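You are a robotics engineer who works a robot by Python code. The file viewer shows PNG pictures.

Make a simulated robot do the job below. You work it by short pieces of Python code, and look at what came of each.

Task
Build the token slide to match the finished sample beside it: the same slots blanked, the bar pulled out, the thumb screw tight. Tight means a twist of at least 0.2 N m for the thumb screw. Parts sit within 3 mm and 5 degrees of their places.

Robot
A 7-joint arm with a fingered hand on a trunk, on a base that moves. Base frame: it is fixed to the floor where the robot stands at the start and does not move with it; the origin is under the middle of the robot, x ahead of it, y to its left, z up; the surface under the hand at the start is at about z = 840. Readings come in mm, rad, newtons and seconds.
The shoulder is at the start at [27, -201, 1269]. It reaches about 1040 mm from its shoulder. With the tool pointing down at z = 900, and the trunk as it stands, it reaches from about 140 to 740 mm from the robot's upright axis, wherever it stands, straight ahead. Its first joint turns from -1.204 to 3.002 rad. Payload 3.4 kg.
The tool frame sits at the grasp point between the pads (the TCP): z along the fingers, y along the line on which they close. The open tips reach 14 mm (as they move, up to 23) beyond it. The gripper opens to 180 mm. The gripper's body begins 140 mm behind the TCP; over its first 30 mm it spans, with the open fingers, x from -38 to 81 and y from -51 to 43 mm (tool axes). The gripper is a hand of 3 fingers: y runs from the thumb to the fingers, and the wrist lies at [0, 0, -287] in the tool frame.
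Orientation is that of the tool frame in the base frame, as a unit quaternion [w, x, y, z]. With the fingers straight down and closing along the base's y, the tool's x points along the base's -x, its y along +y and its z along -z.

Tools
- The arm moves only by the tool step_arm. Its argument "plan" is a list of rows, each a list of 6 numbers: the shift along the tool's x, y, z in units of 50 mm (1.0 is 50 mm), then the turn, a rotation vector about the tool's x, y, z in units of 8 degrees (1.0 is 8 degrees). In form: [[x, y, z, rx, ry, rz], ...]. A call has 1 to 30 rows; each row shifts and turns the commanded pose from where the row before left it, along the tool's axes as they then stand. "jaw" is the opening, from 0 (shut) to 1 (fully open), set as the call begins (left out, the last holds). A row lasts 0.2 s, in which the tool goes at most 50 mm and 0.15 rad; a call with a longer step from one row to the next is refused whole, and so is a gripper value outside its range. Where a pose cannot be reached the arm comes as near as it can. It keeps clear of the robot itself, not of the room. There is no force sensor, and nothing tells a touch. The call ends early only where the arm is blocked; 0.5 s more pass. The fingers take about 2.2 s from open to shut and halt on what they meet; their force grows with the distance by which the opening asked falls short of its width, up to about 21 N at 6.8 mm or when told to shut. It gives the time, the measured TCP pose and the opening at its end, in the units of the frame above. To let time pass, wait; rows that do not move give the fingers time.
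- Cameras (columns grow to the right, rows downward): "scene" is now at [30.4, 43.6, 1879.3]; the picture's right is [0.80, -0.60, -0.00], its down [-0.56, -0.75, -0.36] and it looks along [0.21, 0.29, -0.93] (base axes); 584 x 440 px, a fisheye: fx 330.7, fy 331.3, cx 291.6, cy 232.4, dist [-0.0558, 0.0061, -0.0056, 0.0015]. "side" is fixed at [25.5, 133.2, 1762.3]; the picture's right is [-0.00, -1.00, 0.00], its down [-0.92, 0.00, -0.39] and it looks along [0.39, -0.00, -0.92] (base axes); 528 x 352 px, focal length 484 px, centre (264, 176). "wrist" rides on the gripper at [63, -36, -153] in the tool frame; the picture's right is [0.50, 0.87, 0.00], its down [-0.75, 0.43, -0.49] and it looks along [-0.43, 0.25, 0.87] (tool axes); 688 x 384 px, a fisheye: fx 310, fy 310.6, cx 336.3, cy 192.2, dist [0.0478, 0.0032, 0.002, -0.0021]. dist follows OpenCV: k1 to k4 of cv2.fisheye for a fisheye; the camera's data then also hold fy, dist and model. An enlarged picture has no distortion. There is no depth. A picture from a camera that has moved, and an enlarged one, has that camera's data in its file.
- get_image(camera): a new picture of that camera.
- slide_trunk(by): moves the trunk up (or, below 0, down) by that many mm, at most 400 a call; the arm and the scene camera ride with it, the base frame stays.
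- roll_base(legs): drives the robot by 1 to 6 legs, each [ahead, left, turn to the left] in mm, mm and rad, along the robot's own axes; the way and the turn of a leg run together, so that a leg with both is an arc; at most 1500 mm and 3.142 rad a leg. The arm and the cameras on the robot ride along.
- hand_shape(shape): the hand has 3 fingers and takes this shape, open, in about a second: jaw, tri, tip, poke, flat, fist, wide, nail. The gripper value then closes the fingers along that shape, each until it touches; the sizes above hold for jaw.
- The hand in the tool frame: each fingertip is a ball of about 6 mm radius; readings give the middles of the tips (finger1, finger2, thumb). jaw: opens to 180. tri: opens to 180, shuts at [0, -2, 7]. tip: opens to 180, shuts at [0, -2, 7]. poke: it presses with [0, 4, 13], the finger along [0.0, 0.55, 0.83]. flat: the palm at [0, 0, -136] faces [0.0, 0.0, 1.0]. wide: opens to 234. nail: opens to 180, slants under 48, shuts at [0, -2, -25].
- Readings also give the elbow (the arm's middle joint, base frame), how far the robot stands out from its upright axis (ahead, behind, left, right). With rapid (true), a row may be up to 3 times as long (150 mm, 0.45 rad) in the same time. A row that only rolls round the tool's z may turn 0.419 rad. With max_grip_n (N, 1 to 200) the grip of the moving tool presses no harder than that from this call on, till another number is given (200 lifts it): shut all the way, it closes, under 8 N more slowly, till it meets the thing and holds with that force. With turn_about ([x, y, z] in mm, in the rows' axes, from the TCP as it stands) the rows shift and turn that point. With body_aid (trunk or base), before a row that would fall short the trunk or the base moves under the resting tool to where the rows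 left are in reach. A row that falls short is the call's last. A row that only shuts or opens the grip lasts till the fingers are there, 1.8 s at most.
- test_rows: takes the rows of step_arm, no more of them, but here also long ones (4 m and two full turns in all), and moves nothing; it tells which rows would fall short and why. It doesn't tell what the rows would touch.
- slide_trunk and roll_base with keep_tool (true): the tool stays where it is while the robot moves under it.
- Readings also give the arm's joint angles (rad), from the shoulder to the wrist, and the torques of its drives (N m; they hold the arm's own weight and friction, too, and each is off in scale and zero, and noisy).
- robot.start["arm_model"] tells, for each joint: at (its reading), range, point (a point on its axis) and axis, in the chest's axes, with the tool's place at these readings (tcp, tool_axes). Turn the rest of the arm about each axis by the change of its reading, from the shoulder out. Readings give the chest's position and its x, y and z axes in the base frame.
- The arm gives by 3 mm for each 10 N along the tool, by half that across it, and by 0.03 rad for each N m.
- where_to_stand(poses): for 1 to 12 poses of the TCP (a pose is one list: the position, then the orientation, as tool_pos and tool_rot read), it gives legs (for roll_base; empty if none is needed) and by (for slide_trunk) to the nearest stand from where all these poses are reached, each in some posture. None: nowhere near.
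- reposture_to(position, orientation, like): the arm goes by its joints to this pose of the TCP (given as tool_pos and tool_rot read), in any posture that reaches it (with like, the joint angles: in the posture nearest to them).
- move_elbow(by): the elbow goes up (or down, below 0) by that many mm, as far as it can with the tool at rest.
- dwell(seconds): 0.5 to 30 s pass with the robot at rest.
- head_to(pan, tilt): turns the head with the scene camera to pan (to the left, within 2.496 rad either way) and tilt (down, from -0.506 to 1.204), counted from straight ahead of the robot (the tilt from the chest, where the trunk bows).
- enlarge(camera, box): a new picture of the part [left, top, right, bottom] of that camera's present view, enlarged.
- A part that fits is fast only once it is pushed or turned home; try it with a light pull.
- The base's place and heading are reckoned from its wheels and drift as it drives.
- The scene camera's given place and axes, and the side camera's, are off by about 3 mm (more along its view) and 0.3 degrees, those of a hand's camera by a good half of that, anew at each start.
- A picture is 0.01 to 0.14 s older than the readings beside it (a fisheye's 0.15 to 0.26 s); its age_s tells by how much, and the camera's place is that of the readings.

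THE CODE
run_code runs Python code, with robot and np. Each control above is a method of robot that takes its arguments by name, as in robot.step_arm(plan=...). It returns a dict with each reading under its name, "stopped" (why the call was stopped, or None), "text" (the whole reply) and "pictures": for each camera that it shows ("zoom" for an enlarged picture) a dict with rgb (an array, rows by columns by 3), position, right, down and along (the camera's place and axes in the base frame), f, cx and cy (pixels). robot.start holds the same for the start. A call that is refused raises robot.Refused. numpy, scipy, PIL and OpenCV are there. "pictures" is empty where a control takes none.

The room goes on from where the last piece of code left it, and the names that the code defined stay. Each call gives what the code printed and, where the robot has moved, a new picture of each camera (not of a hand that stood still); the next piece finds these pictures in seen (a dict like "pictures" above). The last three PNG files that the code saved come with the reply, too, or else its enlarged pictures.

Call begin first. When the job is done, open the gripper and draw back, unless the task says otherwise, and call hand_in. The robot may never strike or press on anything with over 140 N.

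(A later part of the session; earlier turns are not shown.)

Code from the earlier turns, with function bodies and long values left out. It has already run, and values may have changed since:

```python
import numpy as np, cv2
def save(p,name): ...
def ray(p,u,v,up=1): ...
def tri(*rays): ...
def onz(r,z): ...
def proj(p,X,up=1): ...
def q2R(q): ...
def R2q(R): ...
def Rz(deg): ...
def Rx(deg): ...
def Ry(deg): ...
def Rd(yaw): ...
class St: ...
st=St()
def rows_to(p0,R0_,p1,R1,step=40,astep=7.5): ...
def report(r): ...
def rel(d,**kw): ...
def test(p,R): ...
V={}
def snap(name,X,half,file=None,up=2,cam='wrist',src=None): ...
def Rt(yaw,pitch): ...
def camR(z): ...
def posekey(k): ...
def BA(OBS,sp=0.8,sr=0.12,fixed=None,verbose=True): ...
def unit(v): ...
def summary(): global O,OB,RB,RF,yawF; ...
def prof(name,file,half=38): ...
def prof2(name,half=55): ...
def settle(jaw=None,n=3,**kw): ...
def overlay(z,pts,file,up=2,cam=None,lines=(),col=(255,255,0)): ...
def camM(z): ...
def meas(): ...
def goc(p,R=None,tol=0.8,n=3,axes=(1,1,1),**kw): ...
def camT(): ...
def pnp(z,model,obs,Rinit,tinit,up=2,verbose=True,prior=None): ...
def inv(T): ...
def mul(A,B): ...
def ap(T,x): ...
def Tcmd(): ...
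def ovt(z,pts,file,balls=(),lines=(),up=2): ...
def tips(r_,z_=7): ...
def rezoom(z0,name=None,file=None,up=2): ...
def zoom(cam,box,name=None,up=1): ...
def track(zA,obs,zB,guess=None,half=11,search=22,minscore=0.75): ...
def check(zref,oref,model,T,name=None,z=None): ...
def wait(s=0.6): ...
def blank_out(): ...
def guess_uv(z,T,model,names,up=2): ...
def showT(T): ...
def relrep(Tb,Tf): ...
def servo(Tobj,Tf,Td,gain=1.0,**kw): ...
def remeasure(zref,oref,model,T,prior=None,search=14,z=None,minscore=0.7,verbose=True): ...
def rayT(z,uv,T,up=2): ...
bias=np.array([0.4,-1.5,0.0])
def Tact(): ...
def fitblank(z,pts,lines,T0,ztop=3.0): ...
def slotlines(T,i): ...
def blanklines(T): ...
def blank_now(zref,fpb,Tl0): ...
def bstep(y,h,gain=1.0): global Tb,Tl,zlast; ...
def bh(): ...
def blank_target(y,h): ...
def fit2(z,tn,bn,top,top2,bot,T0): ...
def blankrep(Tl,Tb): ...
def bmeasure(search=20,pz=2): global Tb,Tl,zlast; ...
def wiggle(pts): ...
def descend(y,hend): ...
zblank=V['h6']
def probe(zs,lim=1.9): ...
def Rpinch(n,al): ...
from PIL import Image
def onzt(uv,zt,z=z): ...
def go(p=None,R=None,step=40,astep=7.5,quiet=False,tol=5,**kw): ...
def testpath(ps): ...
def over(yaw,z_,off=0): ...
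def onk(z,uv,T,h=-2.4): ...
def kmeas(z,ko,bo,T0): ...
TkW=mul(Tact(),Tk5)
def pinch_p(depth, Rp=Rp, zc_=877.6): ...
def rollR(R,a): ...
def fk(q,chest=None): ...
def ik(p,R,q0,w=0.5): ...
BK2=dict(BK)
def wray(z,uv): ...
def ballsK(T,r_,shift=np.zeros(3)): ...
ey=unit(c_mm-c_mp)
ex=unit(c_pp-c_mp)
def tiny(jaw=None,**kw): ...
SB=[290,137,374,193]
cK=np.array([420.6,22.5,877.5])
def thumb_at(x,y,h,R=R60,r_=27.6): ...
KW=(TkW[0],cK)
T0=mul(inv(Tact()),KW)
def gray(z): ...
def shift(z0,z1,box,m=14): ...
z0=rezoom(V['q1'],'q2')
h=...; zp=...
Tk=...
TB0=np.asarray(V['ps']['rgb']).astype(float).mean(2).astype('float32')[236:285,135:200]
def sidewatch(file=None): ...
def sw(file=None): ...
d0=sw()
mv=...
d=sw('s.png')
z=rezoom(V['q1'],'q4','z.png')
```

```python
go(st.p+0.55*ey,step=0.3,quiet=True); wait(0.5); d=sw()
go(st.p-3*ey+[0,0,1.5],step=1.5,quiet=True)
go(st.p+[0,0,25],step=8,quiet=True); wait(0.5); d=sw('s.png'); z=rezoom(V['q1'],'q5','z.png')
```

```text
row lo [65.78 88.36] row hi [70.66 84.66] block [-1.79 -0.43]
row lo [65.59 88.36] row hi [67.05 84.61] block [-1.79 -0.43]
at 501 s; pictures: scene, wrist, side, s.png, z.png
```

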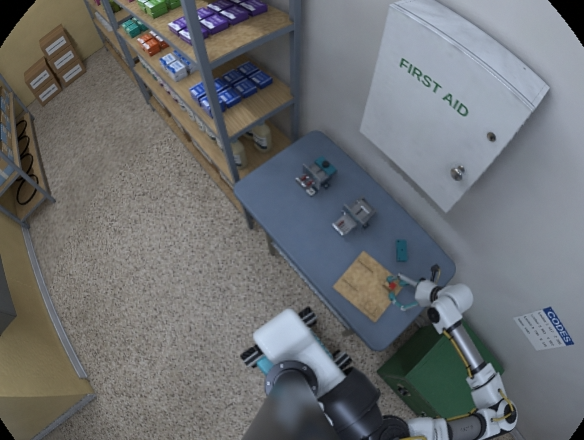

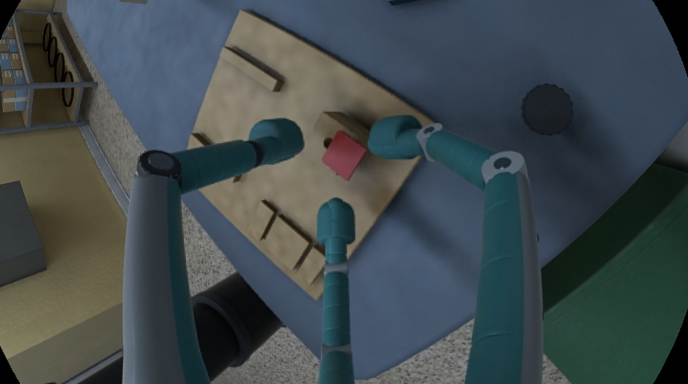

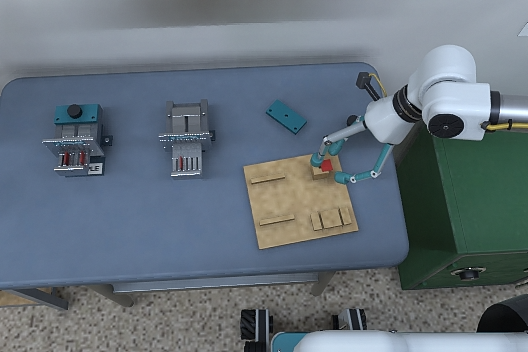

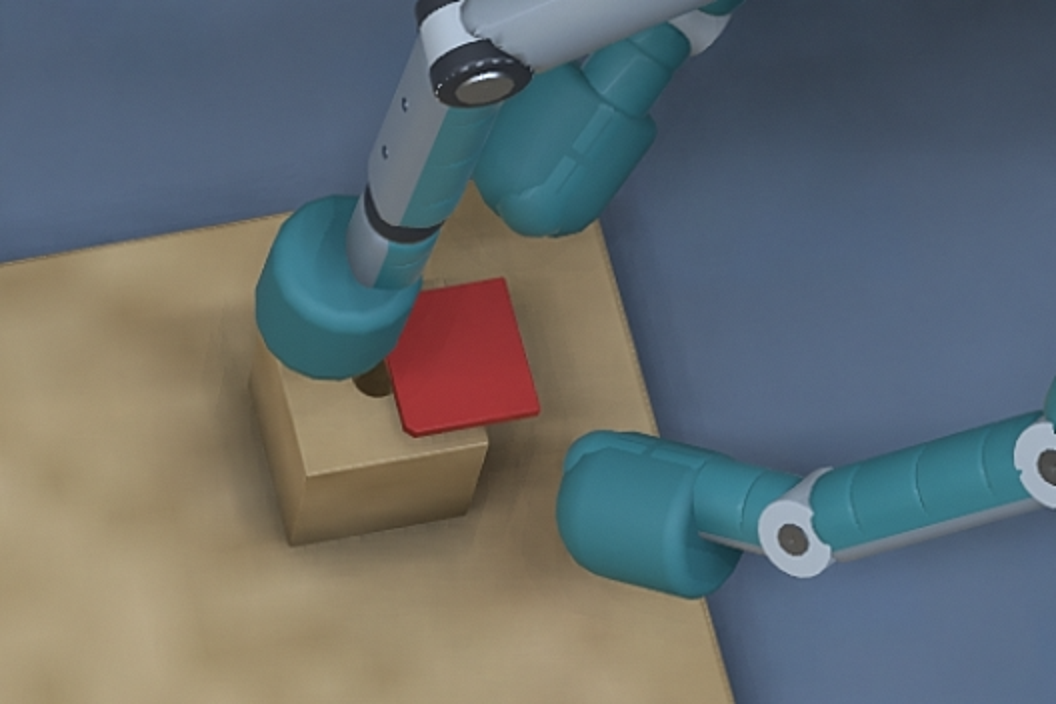

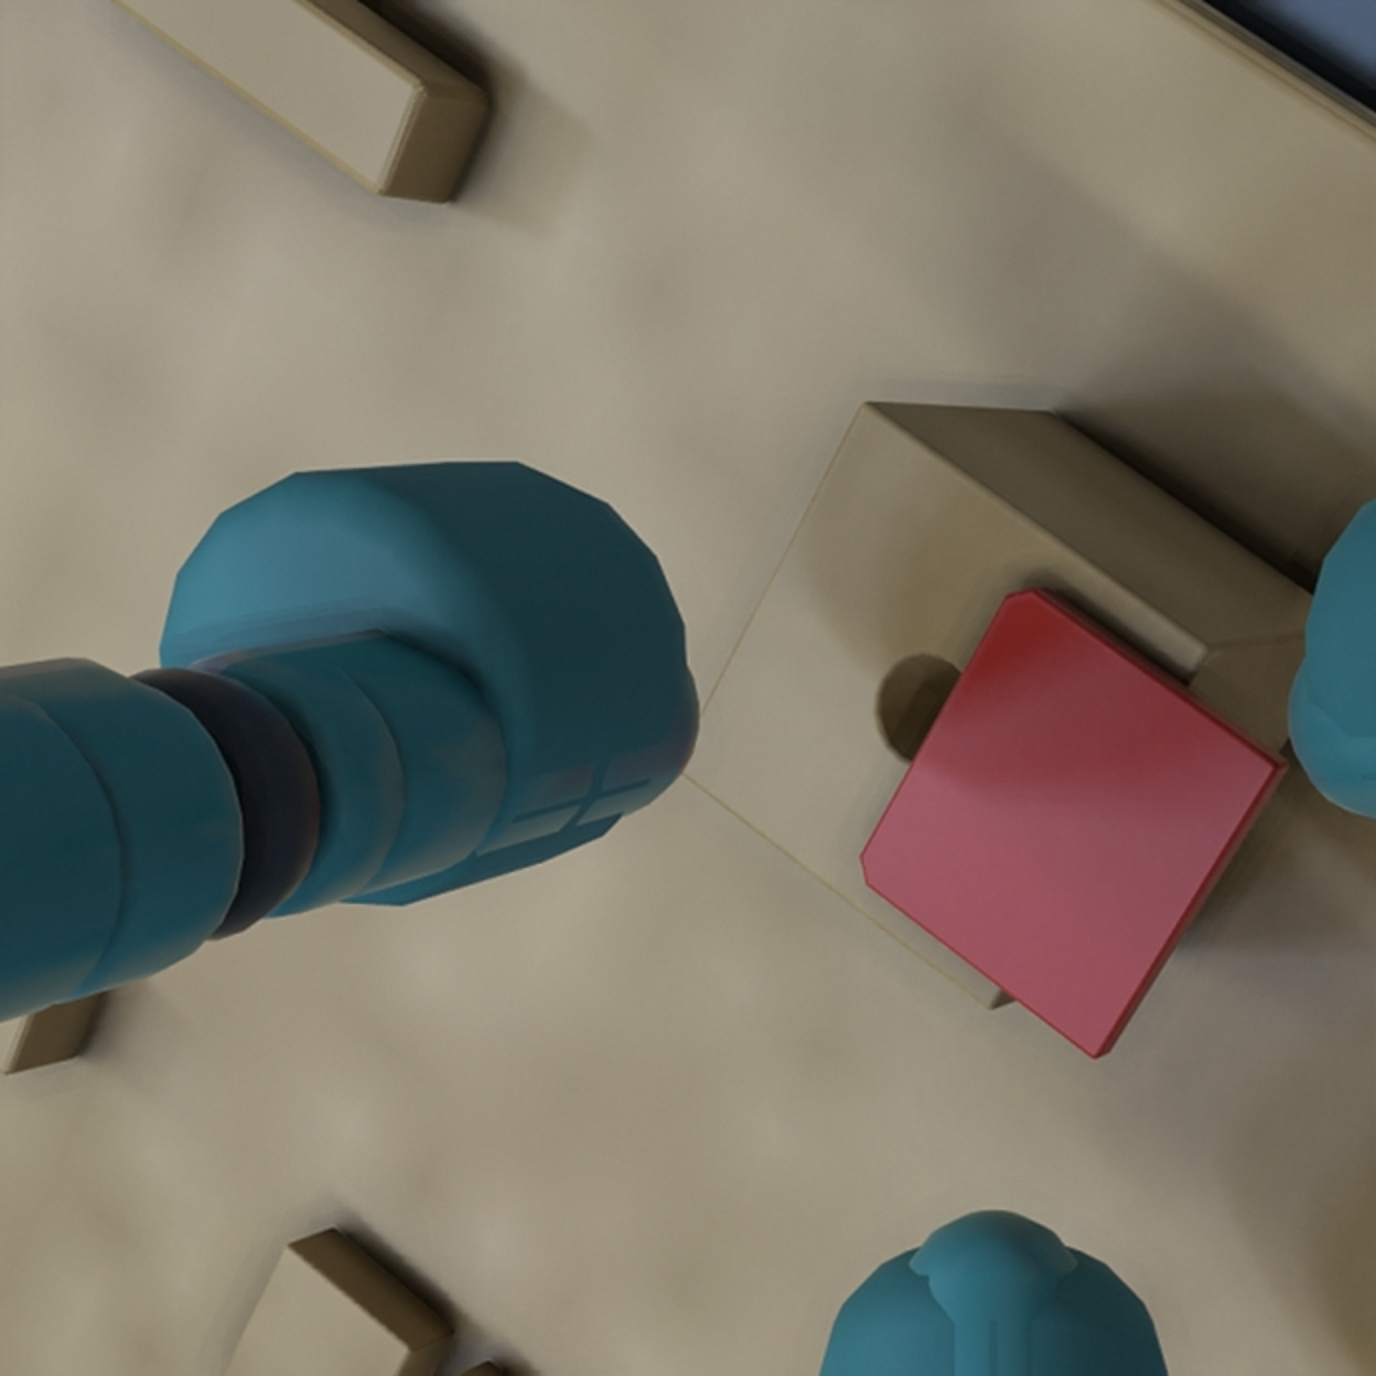

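```python
nB=unit(np.array([0.18,-0.984,0])); Rp=Rpinch(nB,14)
pP=np.array([426.15,-4.73,879.55])+1.3*ex-2.6*ey+[0,0,-1.8]
go(st.p+[0,0,25]+20*ey,step=15,quiet=True)
go(pP+40*ey+[0,0,45],Rpinch(nB,25),step=20,astep=6,jaw=0.095); print(st.last['joint angles'])
go(pP+30*ey,Rp,step=15,astep=5); print(st.last['joint angles'])
go(pP+10*ey,step=5); wait(0.6); print(st.last['gripper_width'],st.last['fingertips'])
d=sw('s.png'); z=rezoom(V['p1'],'p4','z.png')
```

```text
t 503.5 cmd [434.4  -41.24 922.75] meas-cmd [-1.5  -2.36 -2.05] rot err deg [-0.02  0.05  0.01] w 16.4 stop None
[0.864, 0.939, -1.332, 1.74, 2.316, -0.892, 1.58]
t 504.9 cmd [432.53 -31.41 877.75] meas-cmd [-1.33 -2.09 -1.85] rot err deg [-0.11 -0.1   0.2 ] w 16.5 stop None
[0.714, 0.796, -1.234, 1.428, 2.51, -1.065, 1.271]
t 506.5 cmd [428.81 -11.76 877.75] meas-cmd [-1.31 -0.94 -2.65] rot err deg [-0.11 -0.1   0.2 ] w 16.5 stop None
16.5 [[12.8, 7.3, 7.4], [-13.2, 8.2, 7.2], [0.0, -15.1, 8.5]]
row lo [65.59 88.36] row hi [61.65 75.32] block [-1.79 -0.43]
at 507 s; pictures: scene, wrist, side, s.png, z.png
```

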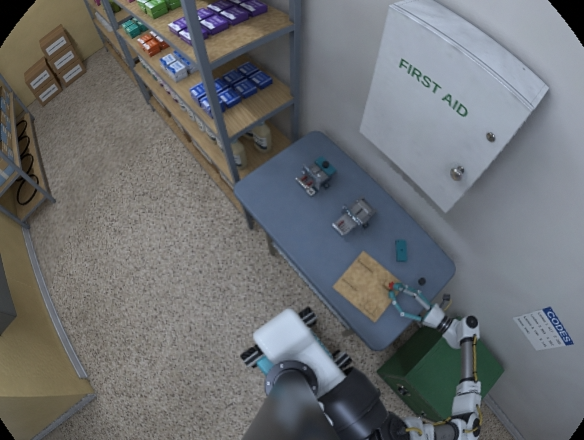

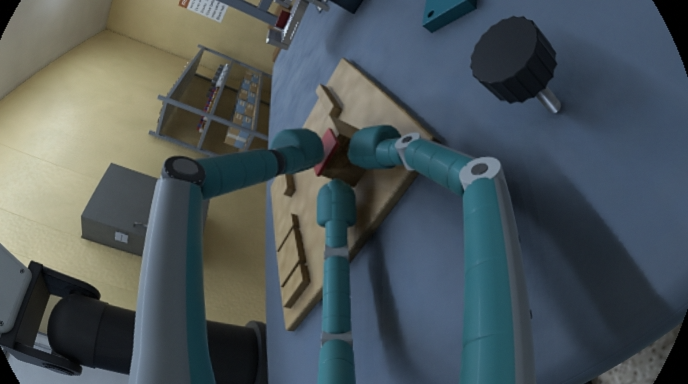

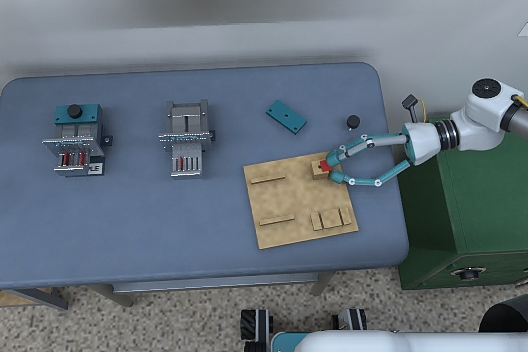

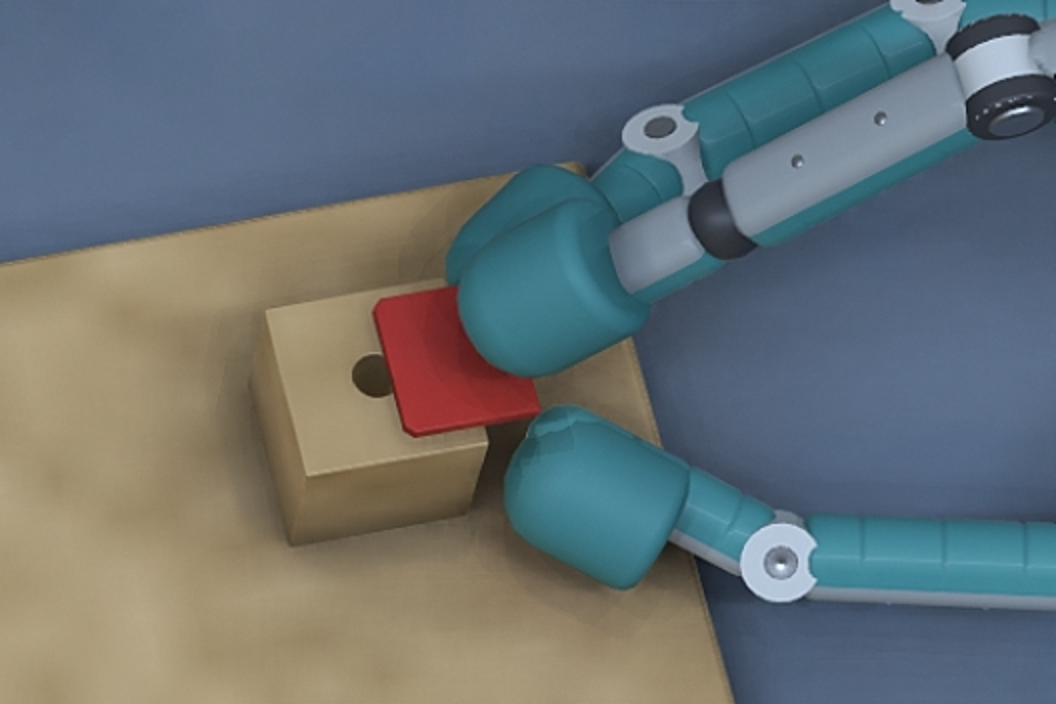

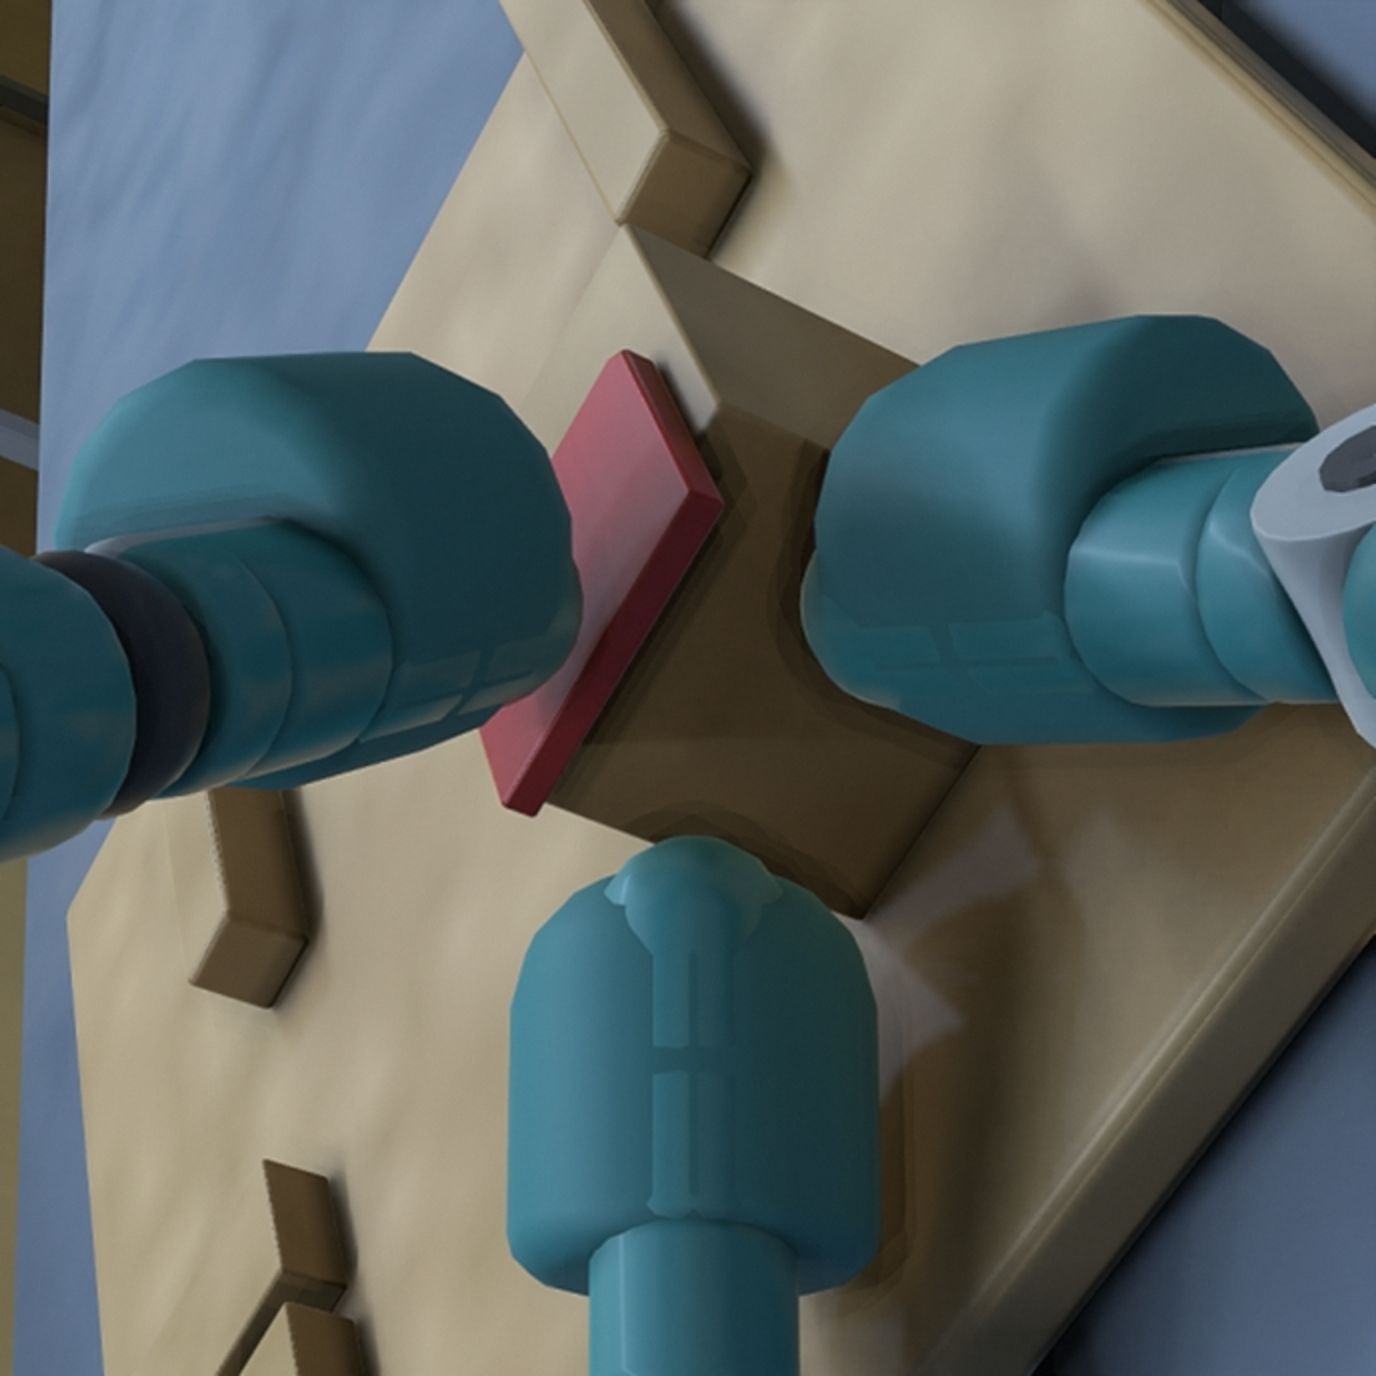

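```python
BK3=dict(BK2); 
for k,v in dict(a=(11.5,24.0,-2.4),a0=(11.5,24.0,0),b=(-12.55,23.8,-2.4),b0=(-12.55,23.8,0),f=(11.7,3.5,-2.4)).items(): BK3[k]=np.array(v)
o4={'pp':(624,225),'pm':(722,406),'mm0':(865,919),'b':(502,805),'b0':(535,817),'f':(624,350),'a':(690,487),'a0':(726,502)}
T0=mul(inv(Tact()),KW)
Tp4=pnp(V['p4'],BK3,o4,T0[0],T0[1],prior=[5,5,5,0.5,0.5,0.5])
def corr(T,k=1.3): 
    Rc,tc=camT(); return T[0],T[1]-k*unit(T[1]-tc)
print('balls in block frame',[ap(inv(corr(Tp4)),np.array(b)) for b in st.last['fingertips']])
print('at r=9.9',ballsK(corr(Tp4),9.9))
```

```text
pnp rms 3.25 worst pm 12.2 delta [ 1.58 -1.19 -0.07 -0.78 -1.22 -0.36]
balls in block frame [array([12.26, 30.64, 10.35]), array([-13.74,  30.28,  11.2 ]), array([ -0.37,  23.99, -11.17])]
at r=9.9 [array([ 8.04, 30.36,  7.97]), array([-9.1 , 29.85,  7.99]), array([-0.44, 26.65, -6.46])]
at 507 s; pictures: none, as the robot has not moved
```

```python
def moved(d,d0): return abs(d['lo'][0]-d0['lo'][0])>0.25 or abs(d['hi'][0]-d0['hi'][0])>0.25 or np.abs(d['block']-d0['block']).max()>0.15
d0=sw()
go(st.p+[0,0,1.8],step=1,quiet=True); wait(0.5); d=sw()
tot=0
for s in [2,1.5,1.5,1.2,1.0,0.8,0.7]:
    go(st.p-s*ey,step=0.7,quiet=True); wait(0.5); tot+=s; print(tot,(meas()[0]-st.p).round(1),end=' '); d=sw()
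    if moved(d,d0): print('MOVED'); break
d=sw('s.png'); z=rezoom(V['p1'],'p5','z.png'); print(st.last['fingertips'])
```

```text
row lo [65.59 88.36] row hi [61.65 75.32] block [-1.79 -0.43]
row lo [65.59 88.42] row hi [61.65 76.27] block [-1.79 -0.43]
2 [-0.9 -1.7 -0.5] row lo [65.59 88.35] row hi [61.65 74.13] block [-1.79 -0.43]
3.5 [-0.1 -1.5 -1.8] row lo [65.59 88.35] row hi [61.65 72.68] block [-1.79 -0.43]
5.0 [ 0.4 -2.  -0.3] row lo [65.59 88.22] row hi [61.65 71.09] block [-1.79 -0.43]
6.2 [ 0.3 -2.1 -1.8] row lo [65.59 88.22] row hi [61.65 69.59] block [-1.79 -0.43]
7.2 [-0.9 -2.7 -1.1] row lo [65.   87.75] row hi [61.06 68.62] block [-2.41 -0.35]
MOVED
row lo [64.88 87.7 ] row hi [60.94 68.71] block [-2.49 -0.35]
[[12.8, 7.3, 7.4], [-13.3, 6.2, 6.8], [0.0, -15.1, 8.5]]
at 515 s; pictures: scene, wrist, side, s.png, z.png
```

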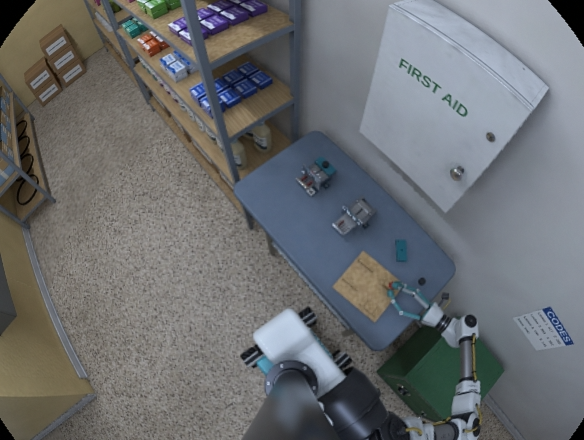

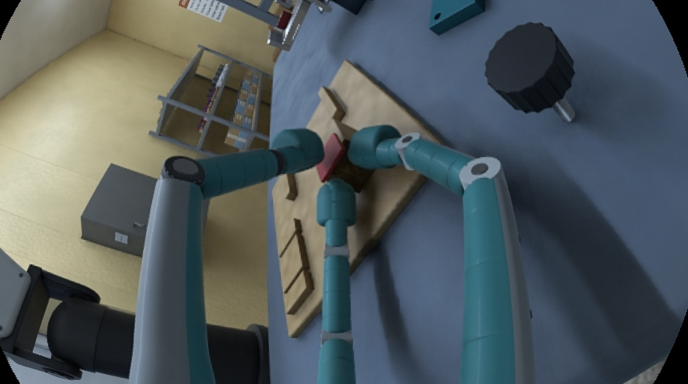

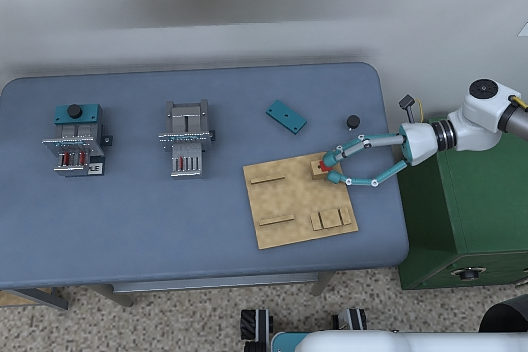

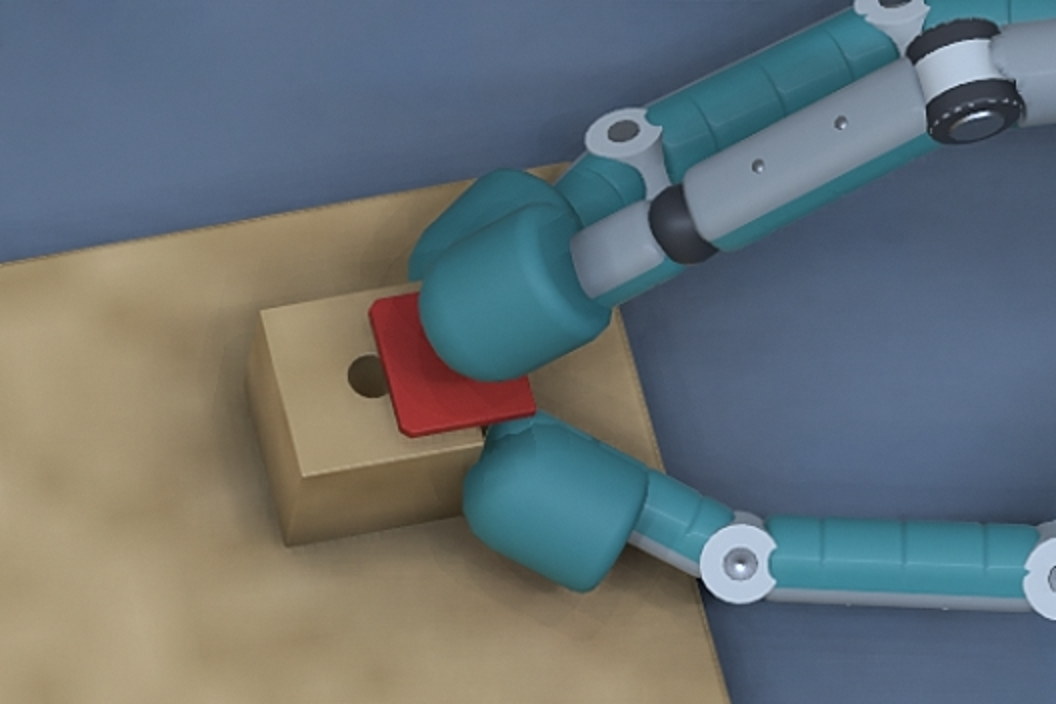

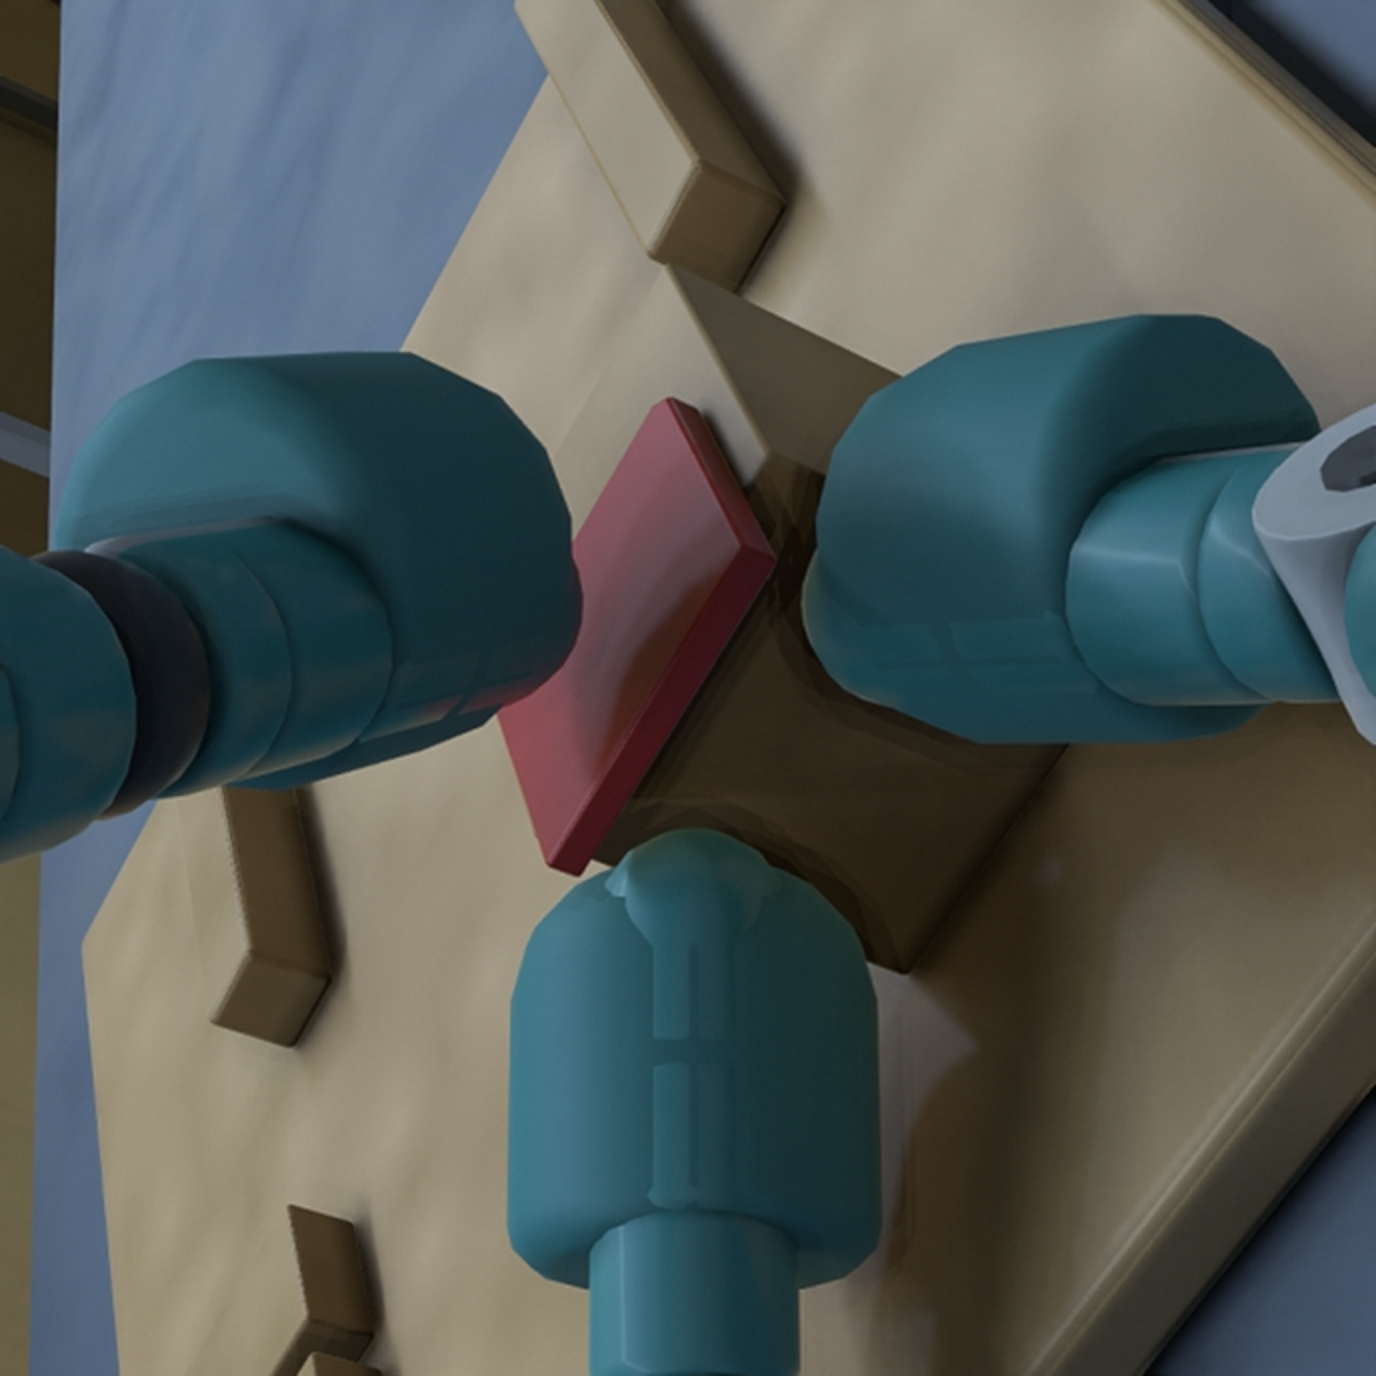

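```python
go(st.p+4*ey,step=1.5,quiet=True); go(st.p+26*ey,step=8,quiet=True); wait(0.5); d=sw()
W=robot.get_image(camera='wrist')['pictures']['wrist']
Rc,tc=camT(); zz=dict(W); zz.update(right=Rc[:,0],down=Rc[:,1],along=Rc[:,2],position=tc)
G={}
for nm,uv,xx in [('knuckle',(181,169),9),('j2',(277,161),7),('base',(178,384),0)]:
    o,d_=ray(zz,*uv); G[nm]=o+d_*(xx-o[0])/d_[0]; print(nm,G[nm])
def RB(al): return Rpinch(nB,al)@Rz(180)
for al in (20,25,30):
    R=RB(al); tip=np.array([0,-10,7.]); 
    print(al,{k:(round((R@(np.array([0,v[1],v[2]])-tip))[2]+871.5,1),round((R@(np.array([0,v[1],v[2]])-tip))@nB+21,1)) for k,v in G.items()})
```

```text
row lo [64.87 87.7 ] row hi [60.92 83.95] block [-2.53 -0.35]
knuckle [  9.   -59.72 -74.34]
j2 [  7.   -32.85 -35.19]
base [   0.    -35.69 -129.42]
20 {'knuckle': (np.float64(852.6), np.float64(114.4)), 'j2': (np.float64(864.5), np.float64(68.5)), 'base': (np.float64(894.0), np.float64(158.0))}
25 {'knuckle': (np.float64(860.8), np.float64(115.7)), 'j2': (np.float64(868.6), np.float64(68.9)), 'base': (np.float64(905.9), np.float64(155.5))}
30 {'knuckle': (np.float64(869.1), np.float64(116.3)), 'j2': (np.float64(872.8), np.float64(69.0)), 'base': (np.float64(917.5), np.float64(152.0))}
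at 518 s; pictures: scene, wrist, side, 868_zoom.png
```

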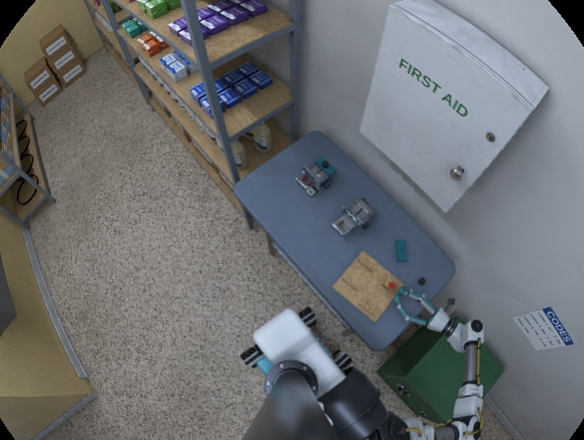

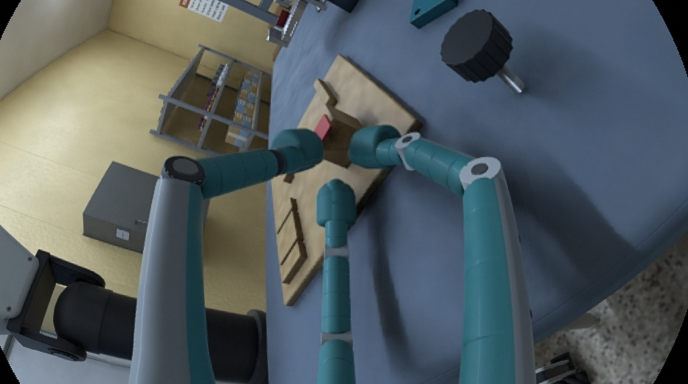

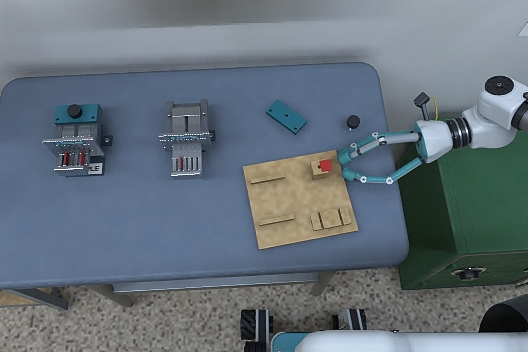

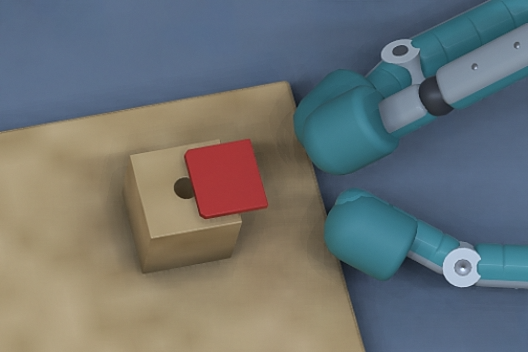

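```python
cK=np.array([420.6,23.2,877.0]); KW=(TkW[0],cK)
RB25=RB(25)
def pB(y,zc_=6.0,x=-0.5,r_=10.6,R=RB25): return cK+ex*x+ey*y-[0,0,zc_]-R@np.array([0,-r_,7])-bias
PATH=[(st.p+10*ey+[0,0,90],Rpinch(nB,25)),([420,-30,985],rollR(Rpinch(nB,35),-90)),([425,-35,975],RB(35)),(pB(50,-40),RB25),(pB(46,5),RB25)]
print(testpath(PATH+[(pB(21),RB25)]))
for p_,R_ in PATH:
    go(p_,R_,step=22,astep=6); print(st.last['joint angles'],st.last['elbow'])
go(pB(36,5),step=5); wait(0.6)
d=sw('s.png'); z=rezoom(V['p1'],'r1','z.png'); print(st.last['fingertips'])
```

```text
every row is in reach
fingertips at the last pose, as now bent (base frame): [[409.0, 7.0, 885.0], [434.0, 12.0, 885.0], [423.0, 1.0, 865.0]]
t 519.5 cmd [434.92 -43.99 969.55] meas-cmd [-0.92 -2.81 -1.35] rot err deg [ 0.02 -0.39 -0.14] w 16.6 stop None
[0.927, 1.0, -1.323, 1.838, 2.325, -0.892, 1.662] [209.8, -510.9, 1233.4]
t 523.2 cmd [420. -30. 985.] meas-cmd [-0.8 -2.4 -1.9] rot err deg [-0.09  0.07  0.2 ] w 16.6 stop None
[0.874, 1.011, -1.208, 2.059, 1.944, -0.902, 0.499] [203.8, -509.6, 1228.1]
t 526.7 cmd [425. -35. 975.] meas-cmd [ 0.1 -0.6 -2.1] rot err deg [ 0.04 -0.07  0.21] w 16.6 stop None
[0.742, 0.972, -1.059, 2.025, 1.892, -0.983, -1.08] [193.4, -504.8, 1198.6]
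t 527.7 cmd [429.36 -26.35 929.57] meas-cmd [-1.76 -1.15 -2.17] rot err deg [-0.18  0.11  0.32] w 16.6 stop None
[0.613, 0.881, -0.993, 1.805, 2.077, -1.002, -1.386] [187.4, -479.4, 1161.0]
t 528.8 cmd [428.61 -22.42 884.57] meas-cmd [-2.01 -2.18 -1.67] rot err deg [-0.18  0.11  0.32] w 16.6 stop None
[0.576, 0.822, -1.012, 1.7, 2.066, -1.004, -1.477] [187.9, -465.0, 1143.1]
t 529.6 cmd [426.75 -12.59 884.57] meas-cmd [-1.45 -1.51 -2.67] rot err deg [-0.12  0.05  0.43] w 16.6 stop None
row lo [62.83 80.2 ] row hi [57.7  80.79] block [-2.53 -0.31]
[[12.8, 7.3, 7.4], [-13.3, 6.2, 6.8], [0.0, -15.1, 8.5]]
at 530 s; pictures: scene, wrist, side, s.png, z.png
```

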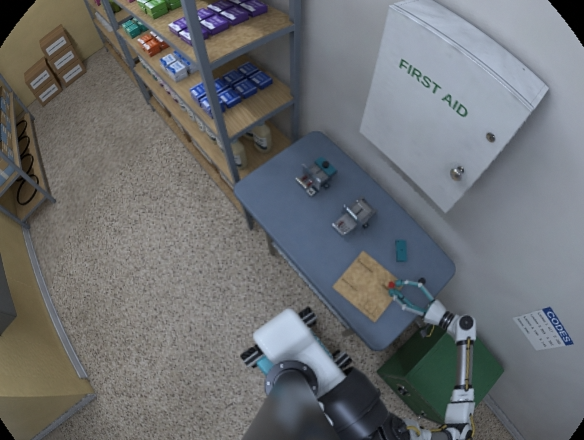

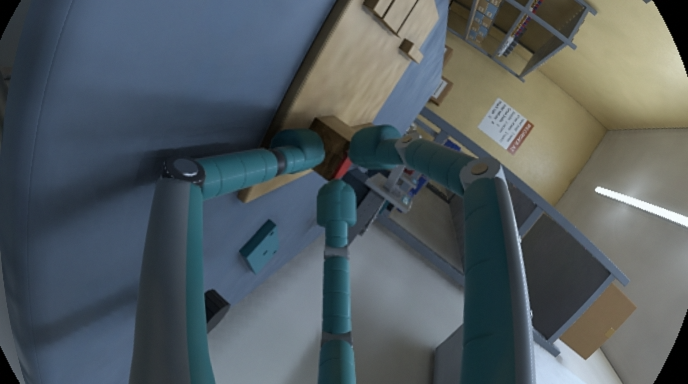

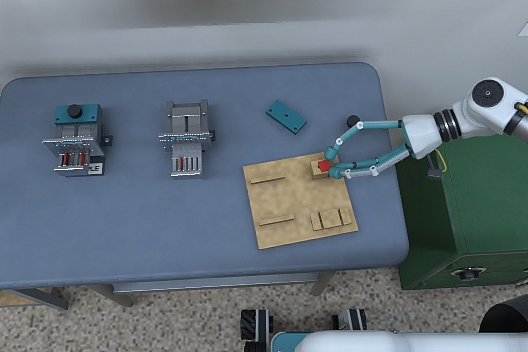

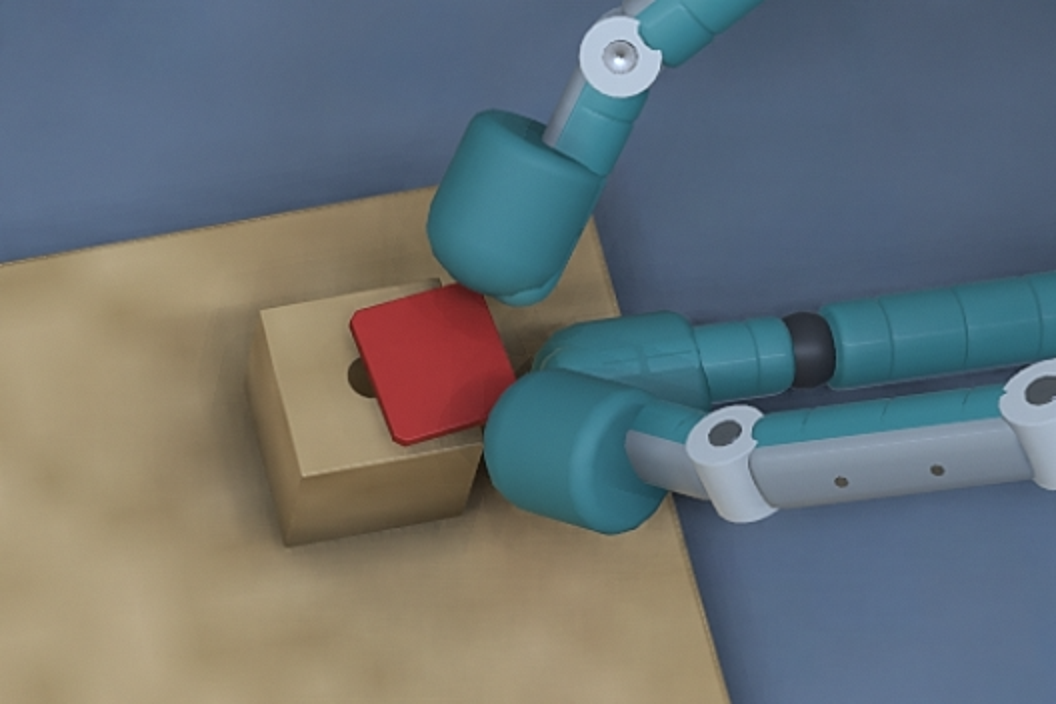

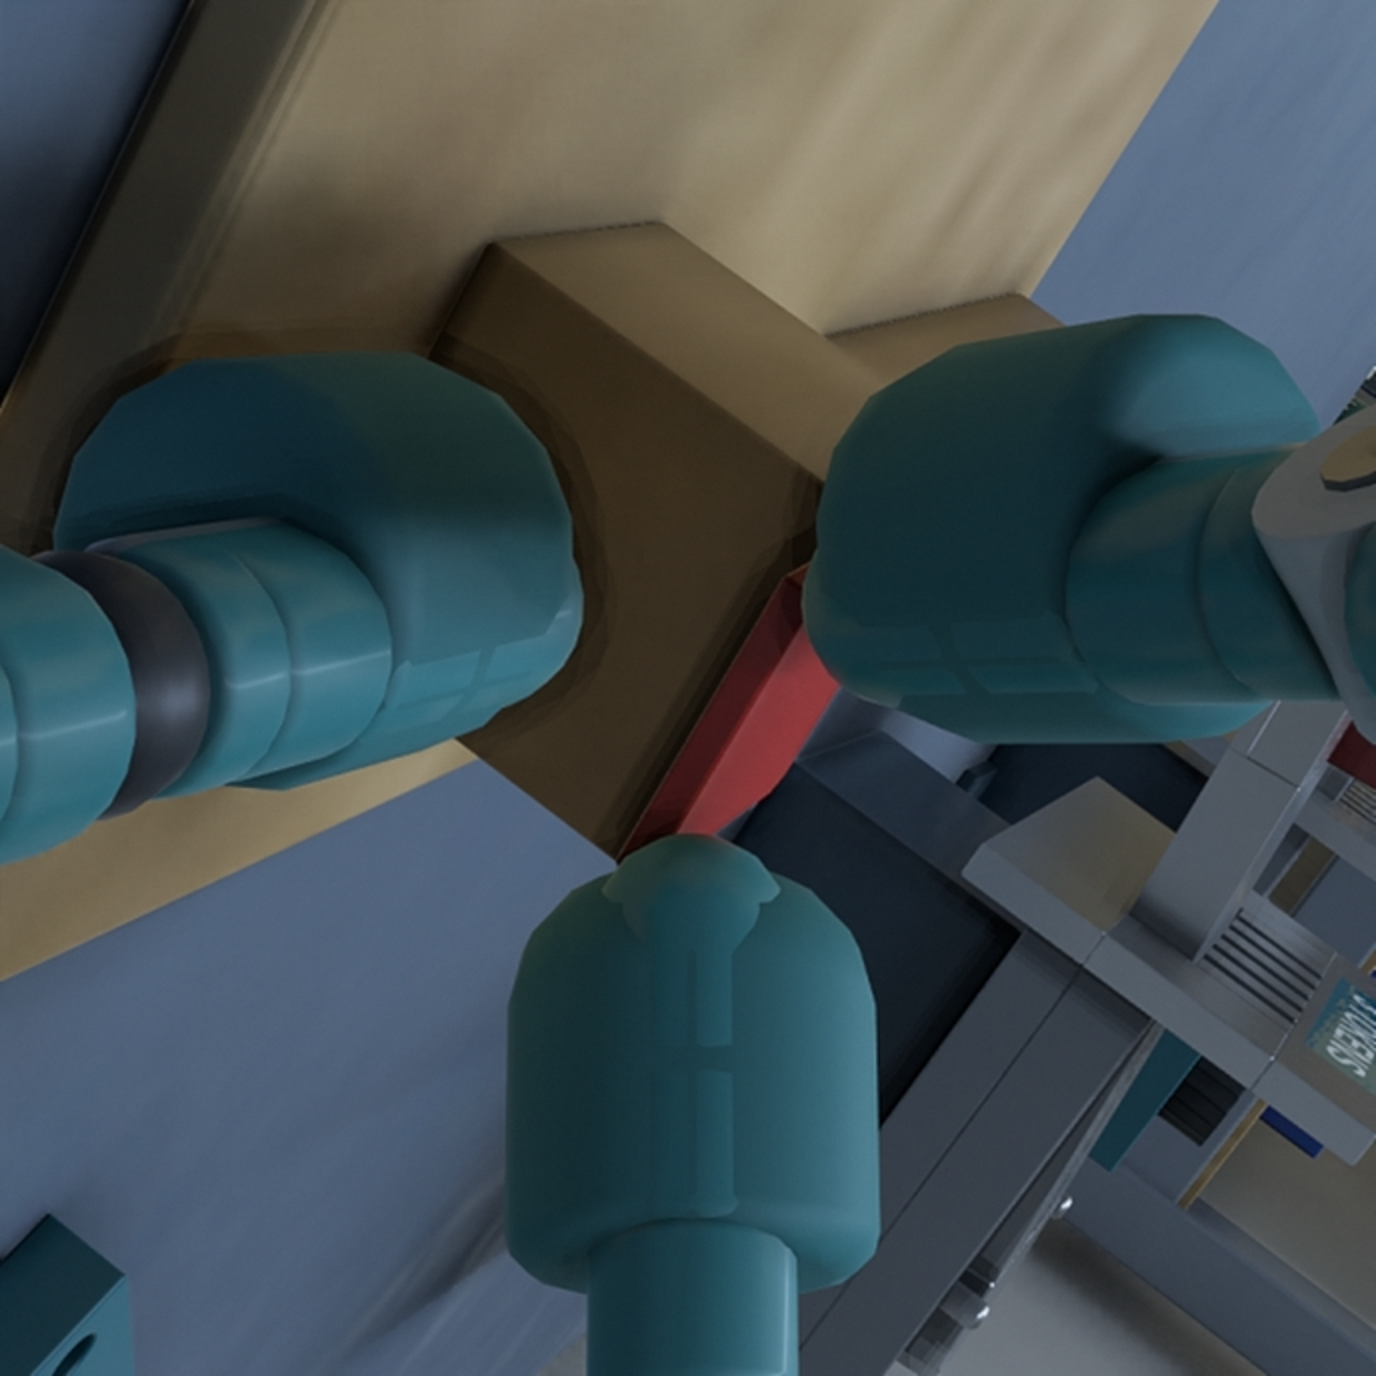

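```python
z=V['r1']
T0=mul(inv(Tact()),KW)
Tr=pnp(z,BK3,{'mm0':(493,243),'mp0':(661,222),'pm':(618,858)},T0[0],T0[1],prior=[5,5,5,0.3,0.3,0.3])
print('balls in block frame',[ap(inv(Tr),np.array(b)) for b in st.last['fingertips']])
zs=d['z']
c_mm=onz(ray(zs,483,443,2),876.7); c_mp=onz(ray(zs,302,476,2),876.7); c_pp=onz(ray(zs,261,311,2),876.7)
cS=(c_mm+c_pp)/2
def sK(uv,h): X=onz(ray(zs,*uv,2),876.7+h)-cS; return np.array([X@ex,X@ey]).round(1)
print('blank f',sK((355,312),2.4),'e',sK((350,324),2.4),'d',sK((393,435),2.4),'c',sK((404,441),2.4),'a~',sK((479,278),2.4))
print('f2 ball',sK((520,268),10),'f2 thimble front',sK((428,225),13))
ovt(z,{k:ap(Tr,BK3[k]) for k in ['pp','pm','mm','mp','mm0','mp0','pm0']},'o.png',balls=st.last['fingertips'])
print(list(V.keys()))
zb=zblank; Image.fromarray(np.asarray(zb['rgb']).astype('uint8')).resize((1376,1376),Image.BICUBIC).save('b.png')
```

```text
pnp rms 1.04 worst mm0 1.8 delta [-3.55  2.66  2.15  0.18  0.2   0.43]
balls in block frame [array([-17.1 ,  31.08,  -9.47]), array([ 9.  , 32.28, -8.98]), array([-4.16, 39.66, 11.16])]
blank f [10.5 -0.5] e [ 8.6 -1.7] d [-11.5   0.5] c [-12.8   2. ] a~ [12.7 20.4]
f2 ball [10.  25.5] f2 thimble front [18.7 12.2]
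['f1', 'wr1', 'cabR_s', 'cabL_s', 'f2', 'cabR_w', 'cabL_w', 's2', 'f3', 'f0', 'b0', 'sc0', 's0', 'c4', 'sc4', 'b4', 'f4', 'c5', 'k5', 'b5', 'sc5', 'k6', 'b6', 'c6', 'f6', 'p1', 'p2', 'p3', 'jaw1', 'tri0.3', 'tip0.3', 'nail0.45', 'nail0.37', 'nail0.27', 'nail0.2', 'nail0.1', 'nail0.0', 't1', 't1s', 'g1', 'g2', 'tmp', 'g3', 'g4', 't2', 'g5', 'i1', 'i1s', 'i1f', 'i1w', 'i2f', 'i3', 'j1', 'k7', 'k8', 'k9', 'h1', 't3', 'h2', 'h3', 'bl1', 'h4', 'h5', 'k10', 'h6', 'h7', 'm1', 'n1', 'n1s', 'n2', 'n3', 'n4', 'n5', 'n6', 'n7', 'n8', 'n9', 'n10', 'n11', 'n12', 'm0', 'm2', 'm3', 'm4', 'm5', 'm6', 'm7', 'm8', 'm9', 'k1', 'k2', 'k3', 'k4', 'screwside', 'ps', 'ps2', 'q1', 'q2', 'q3', 'q4', 'q5', 'p4', 'p5', 'r1']
at 530 s; pictures: o.png, b.png
```

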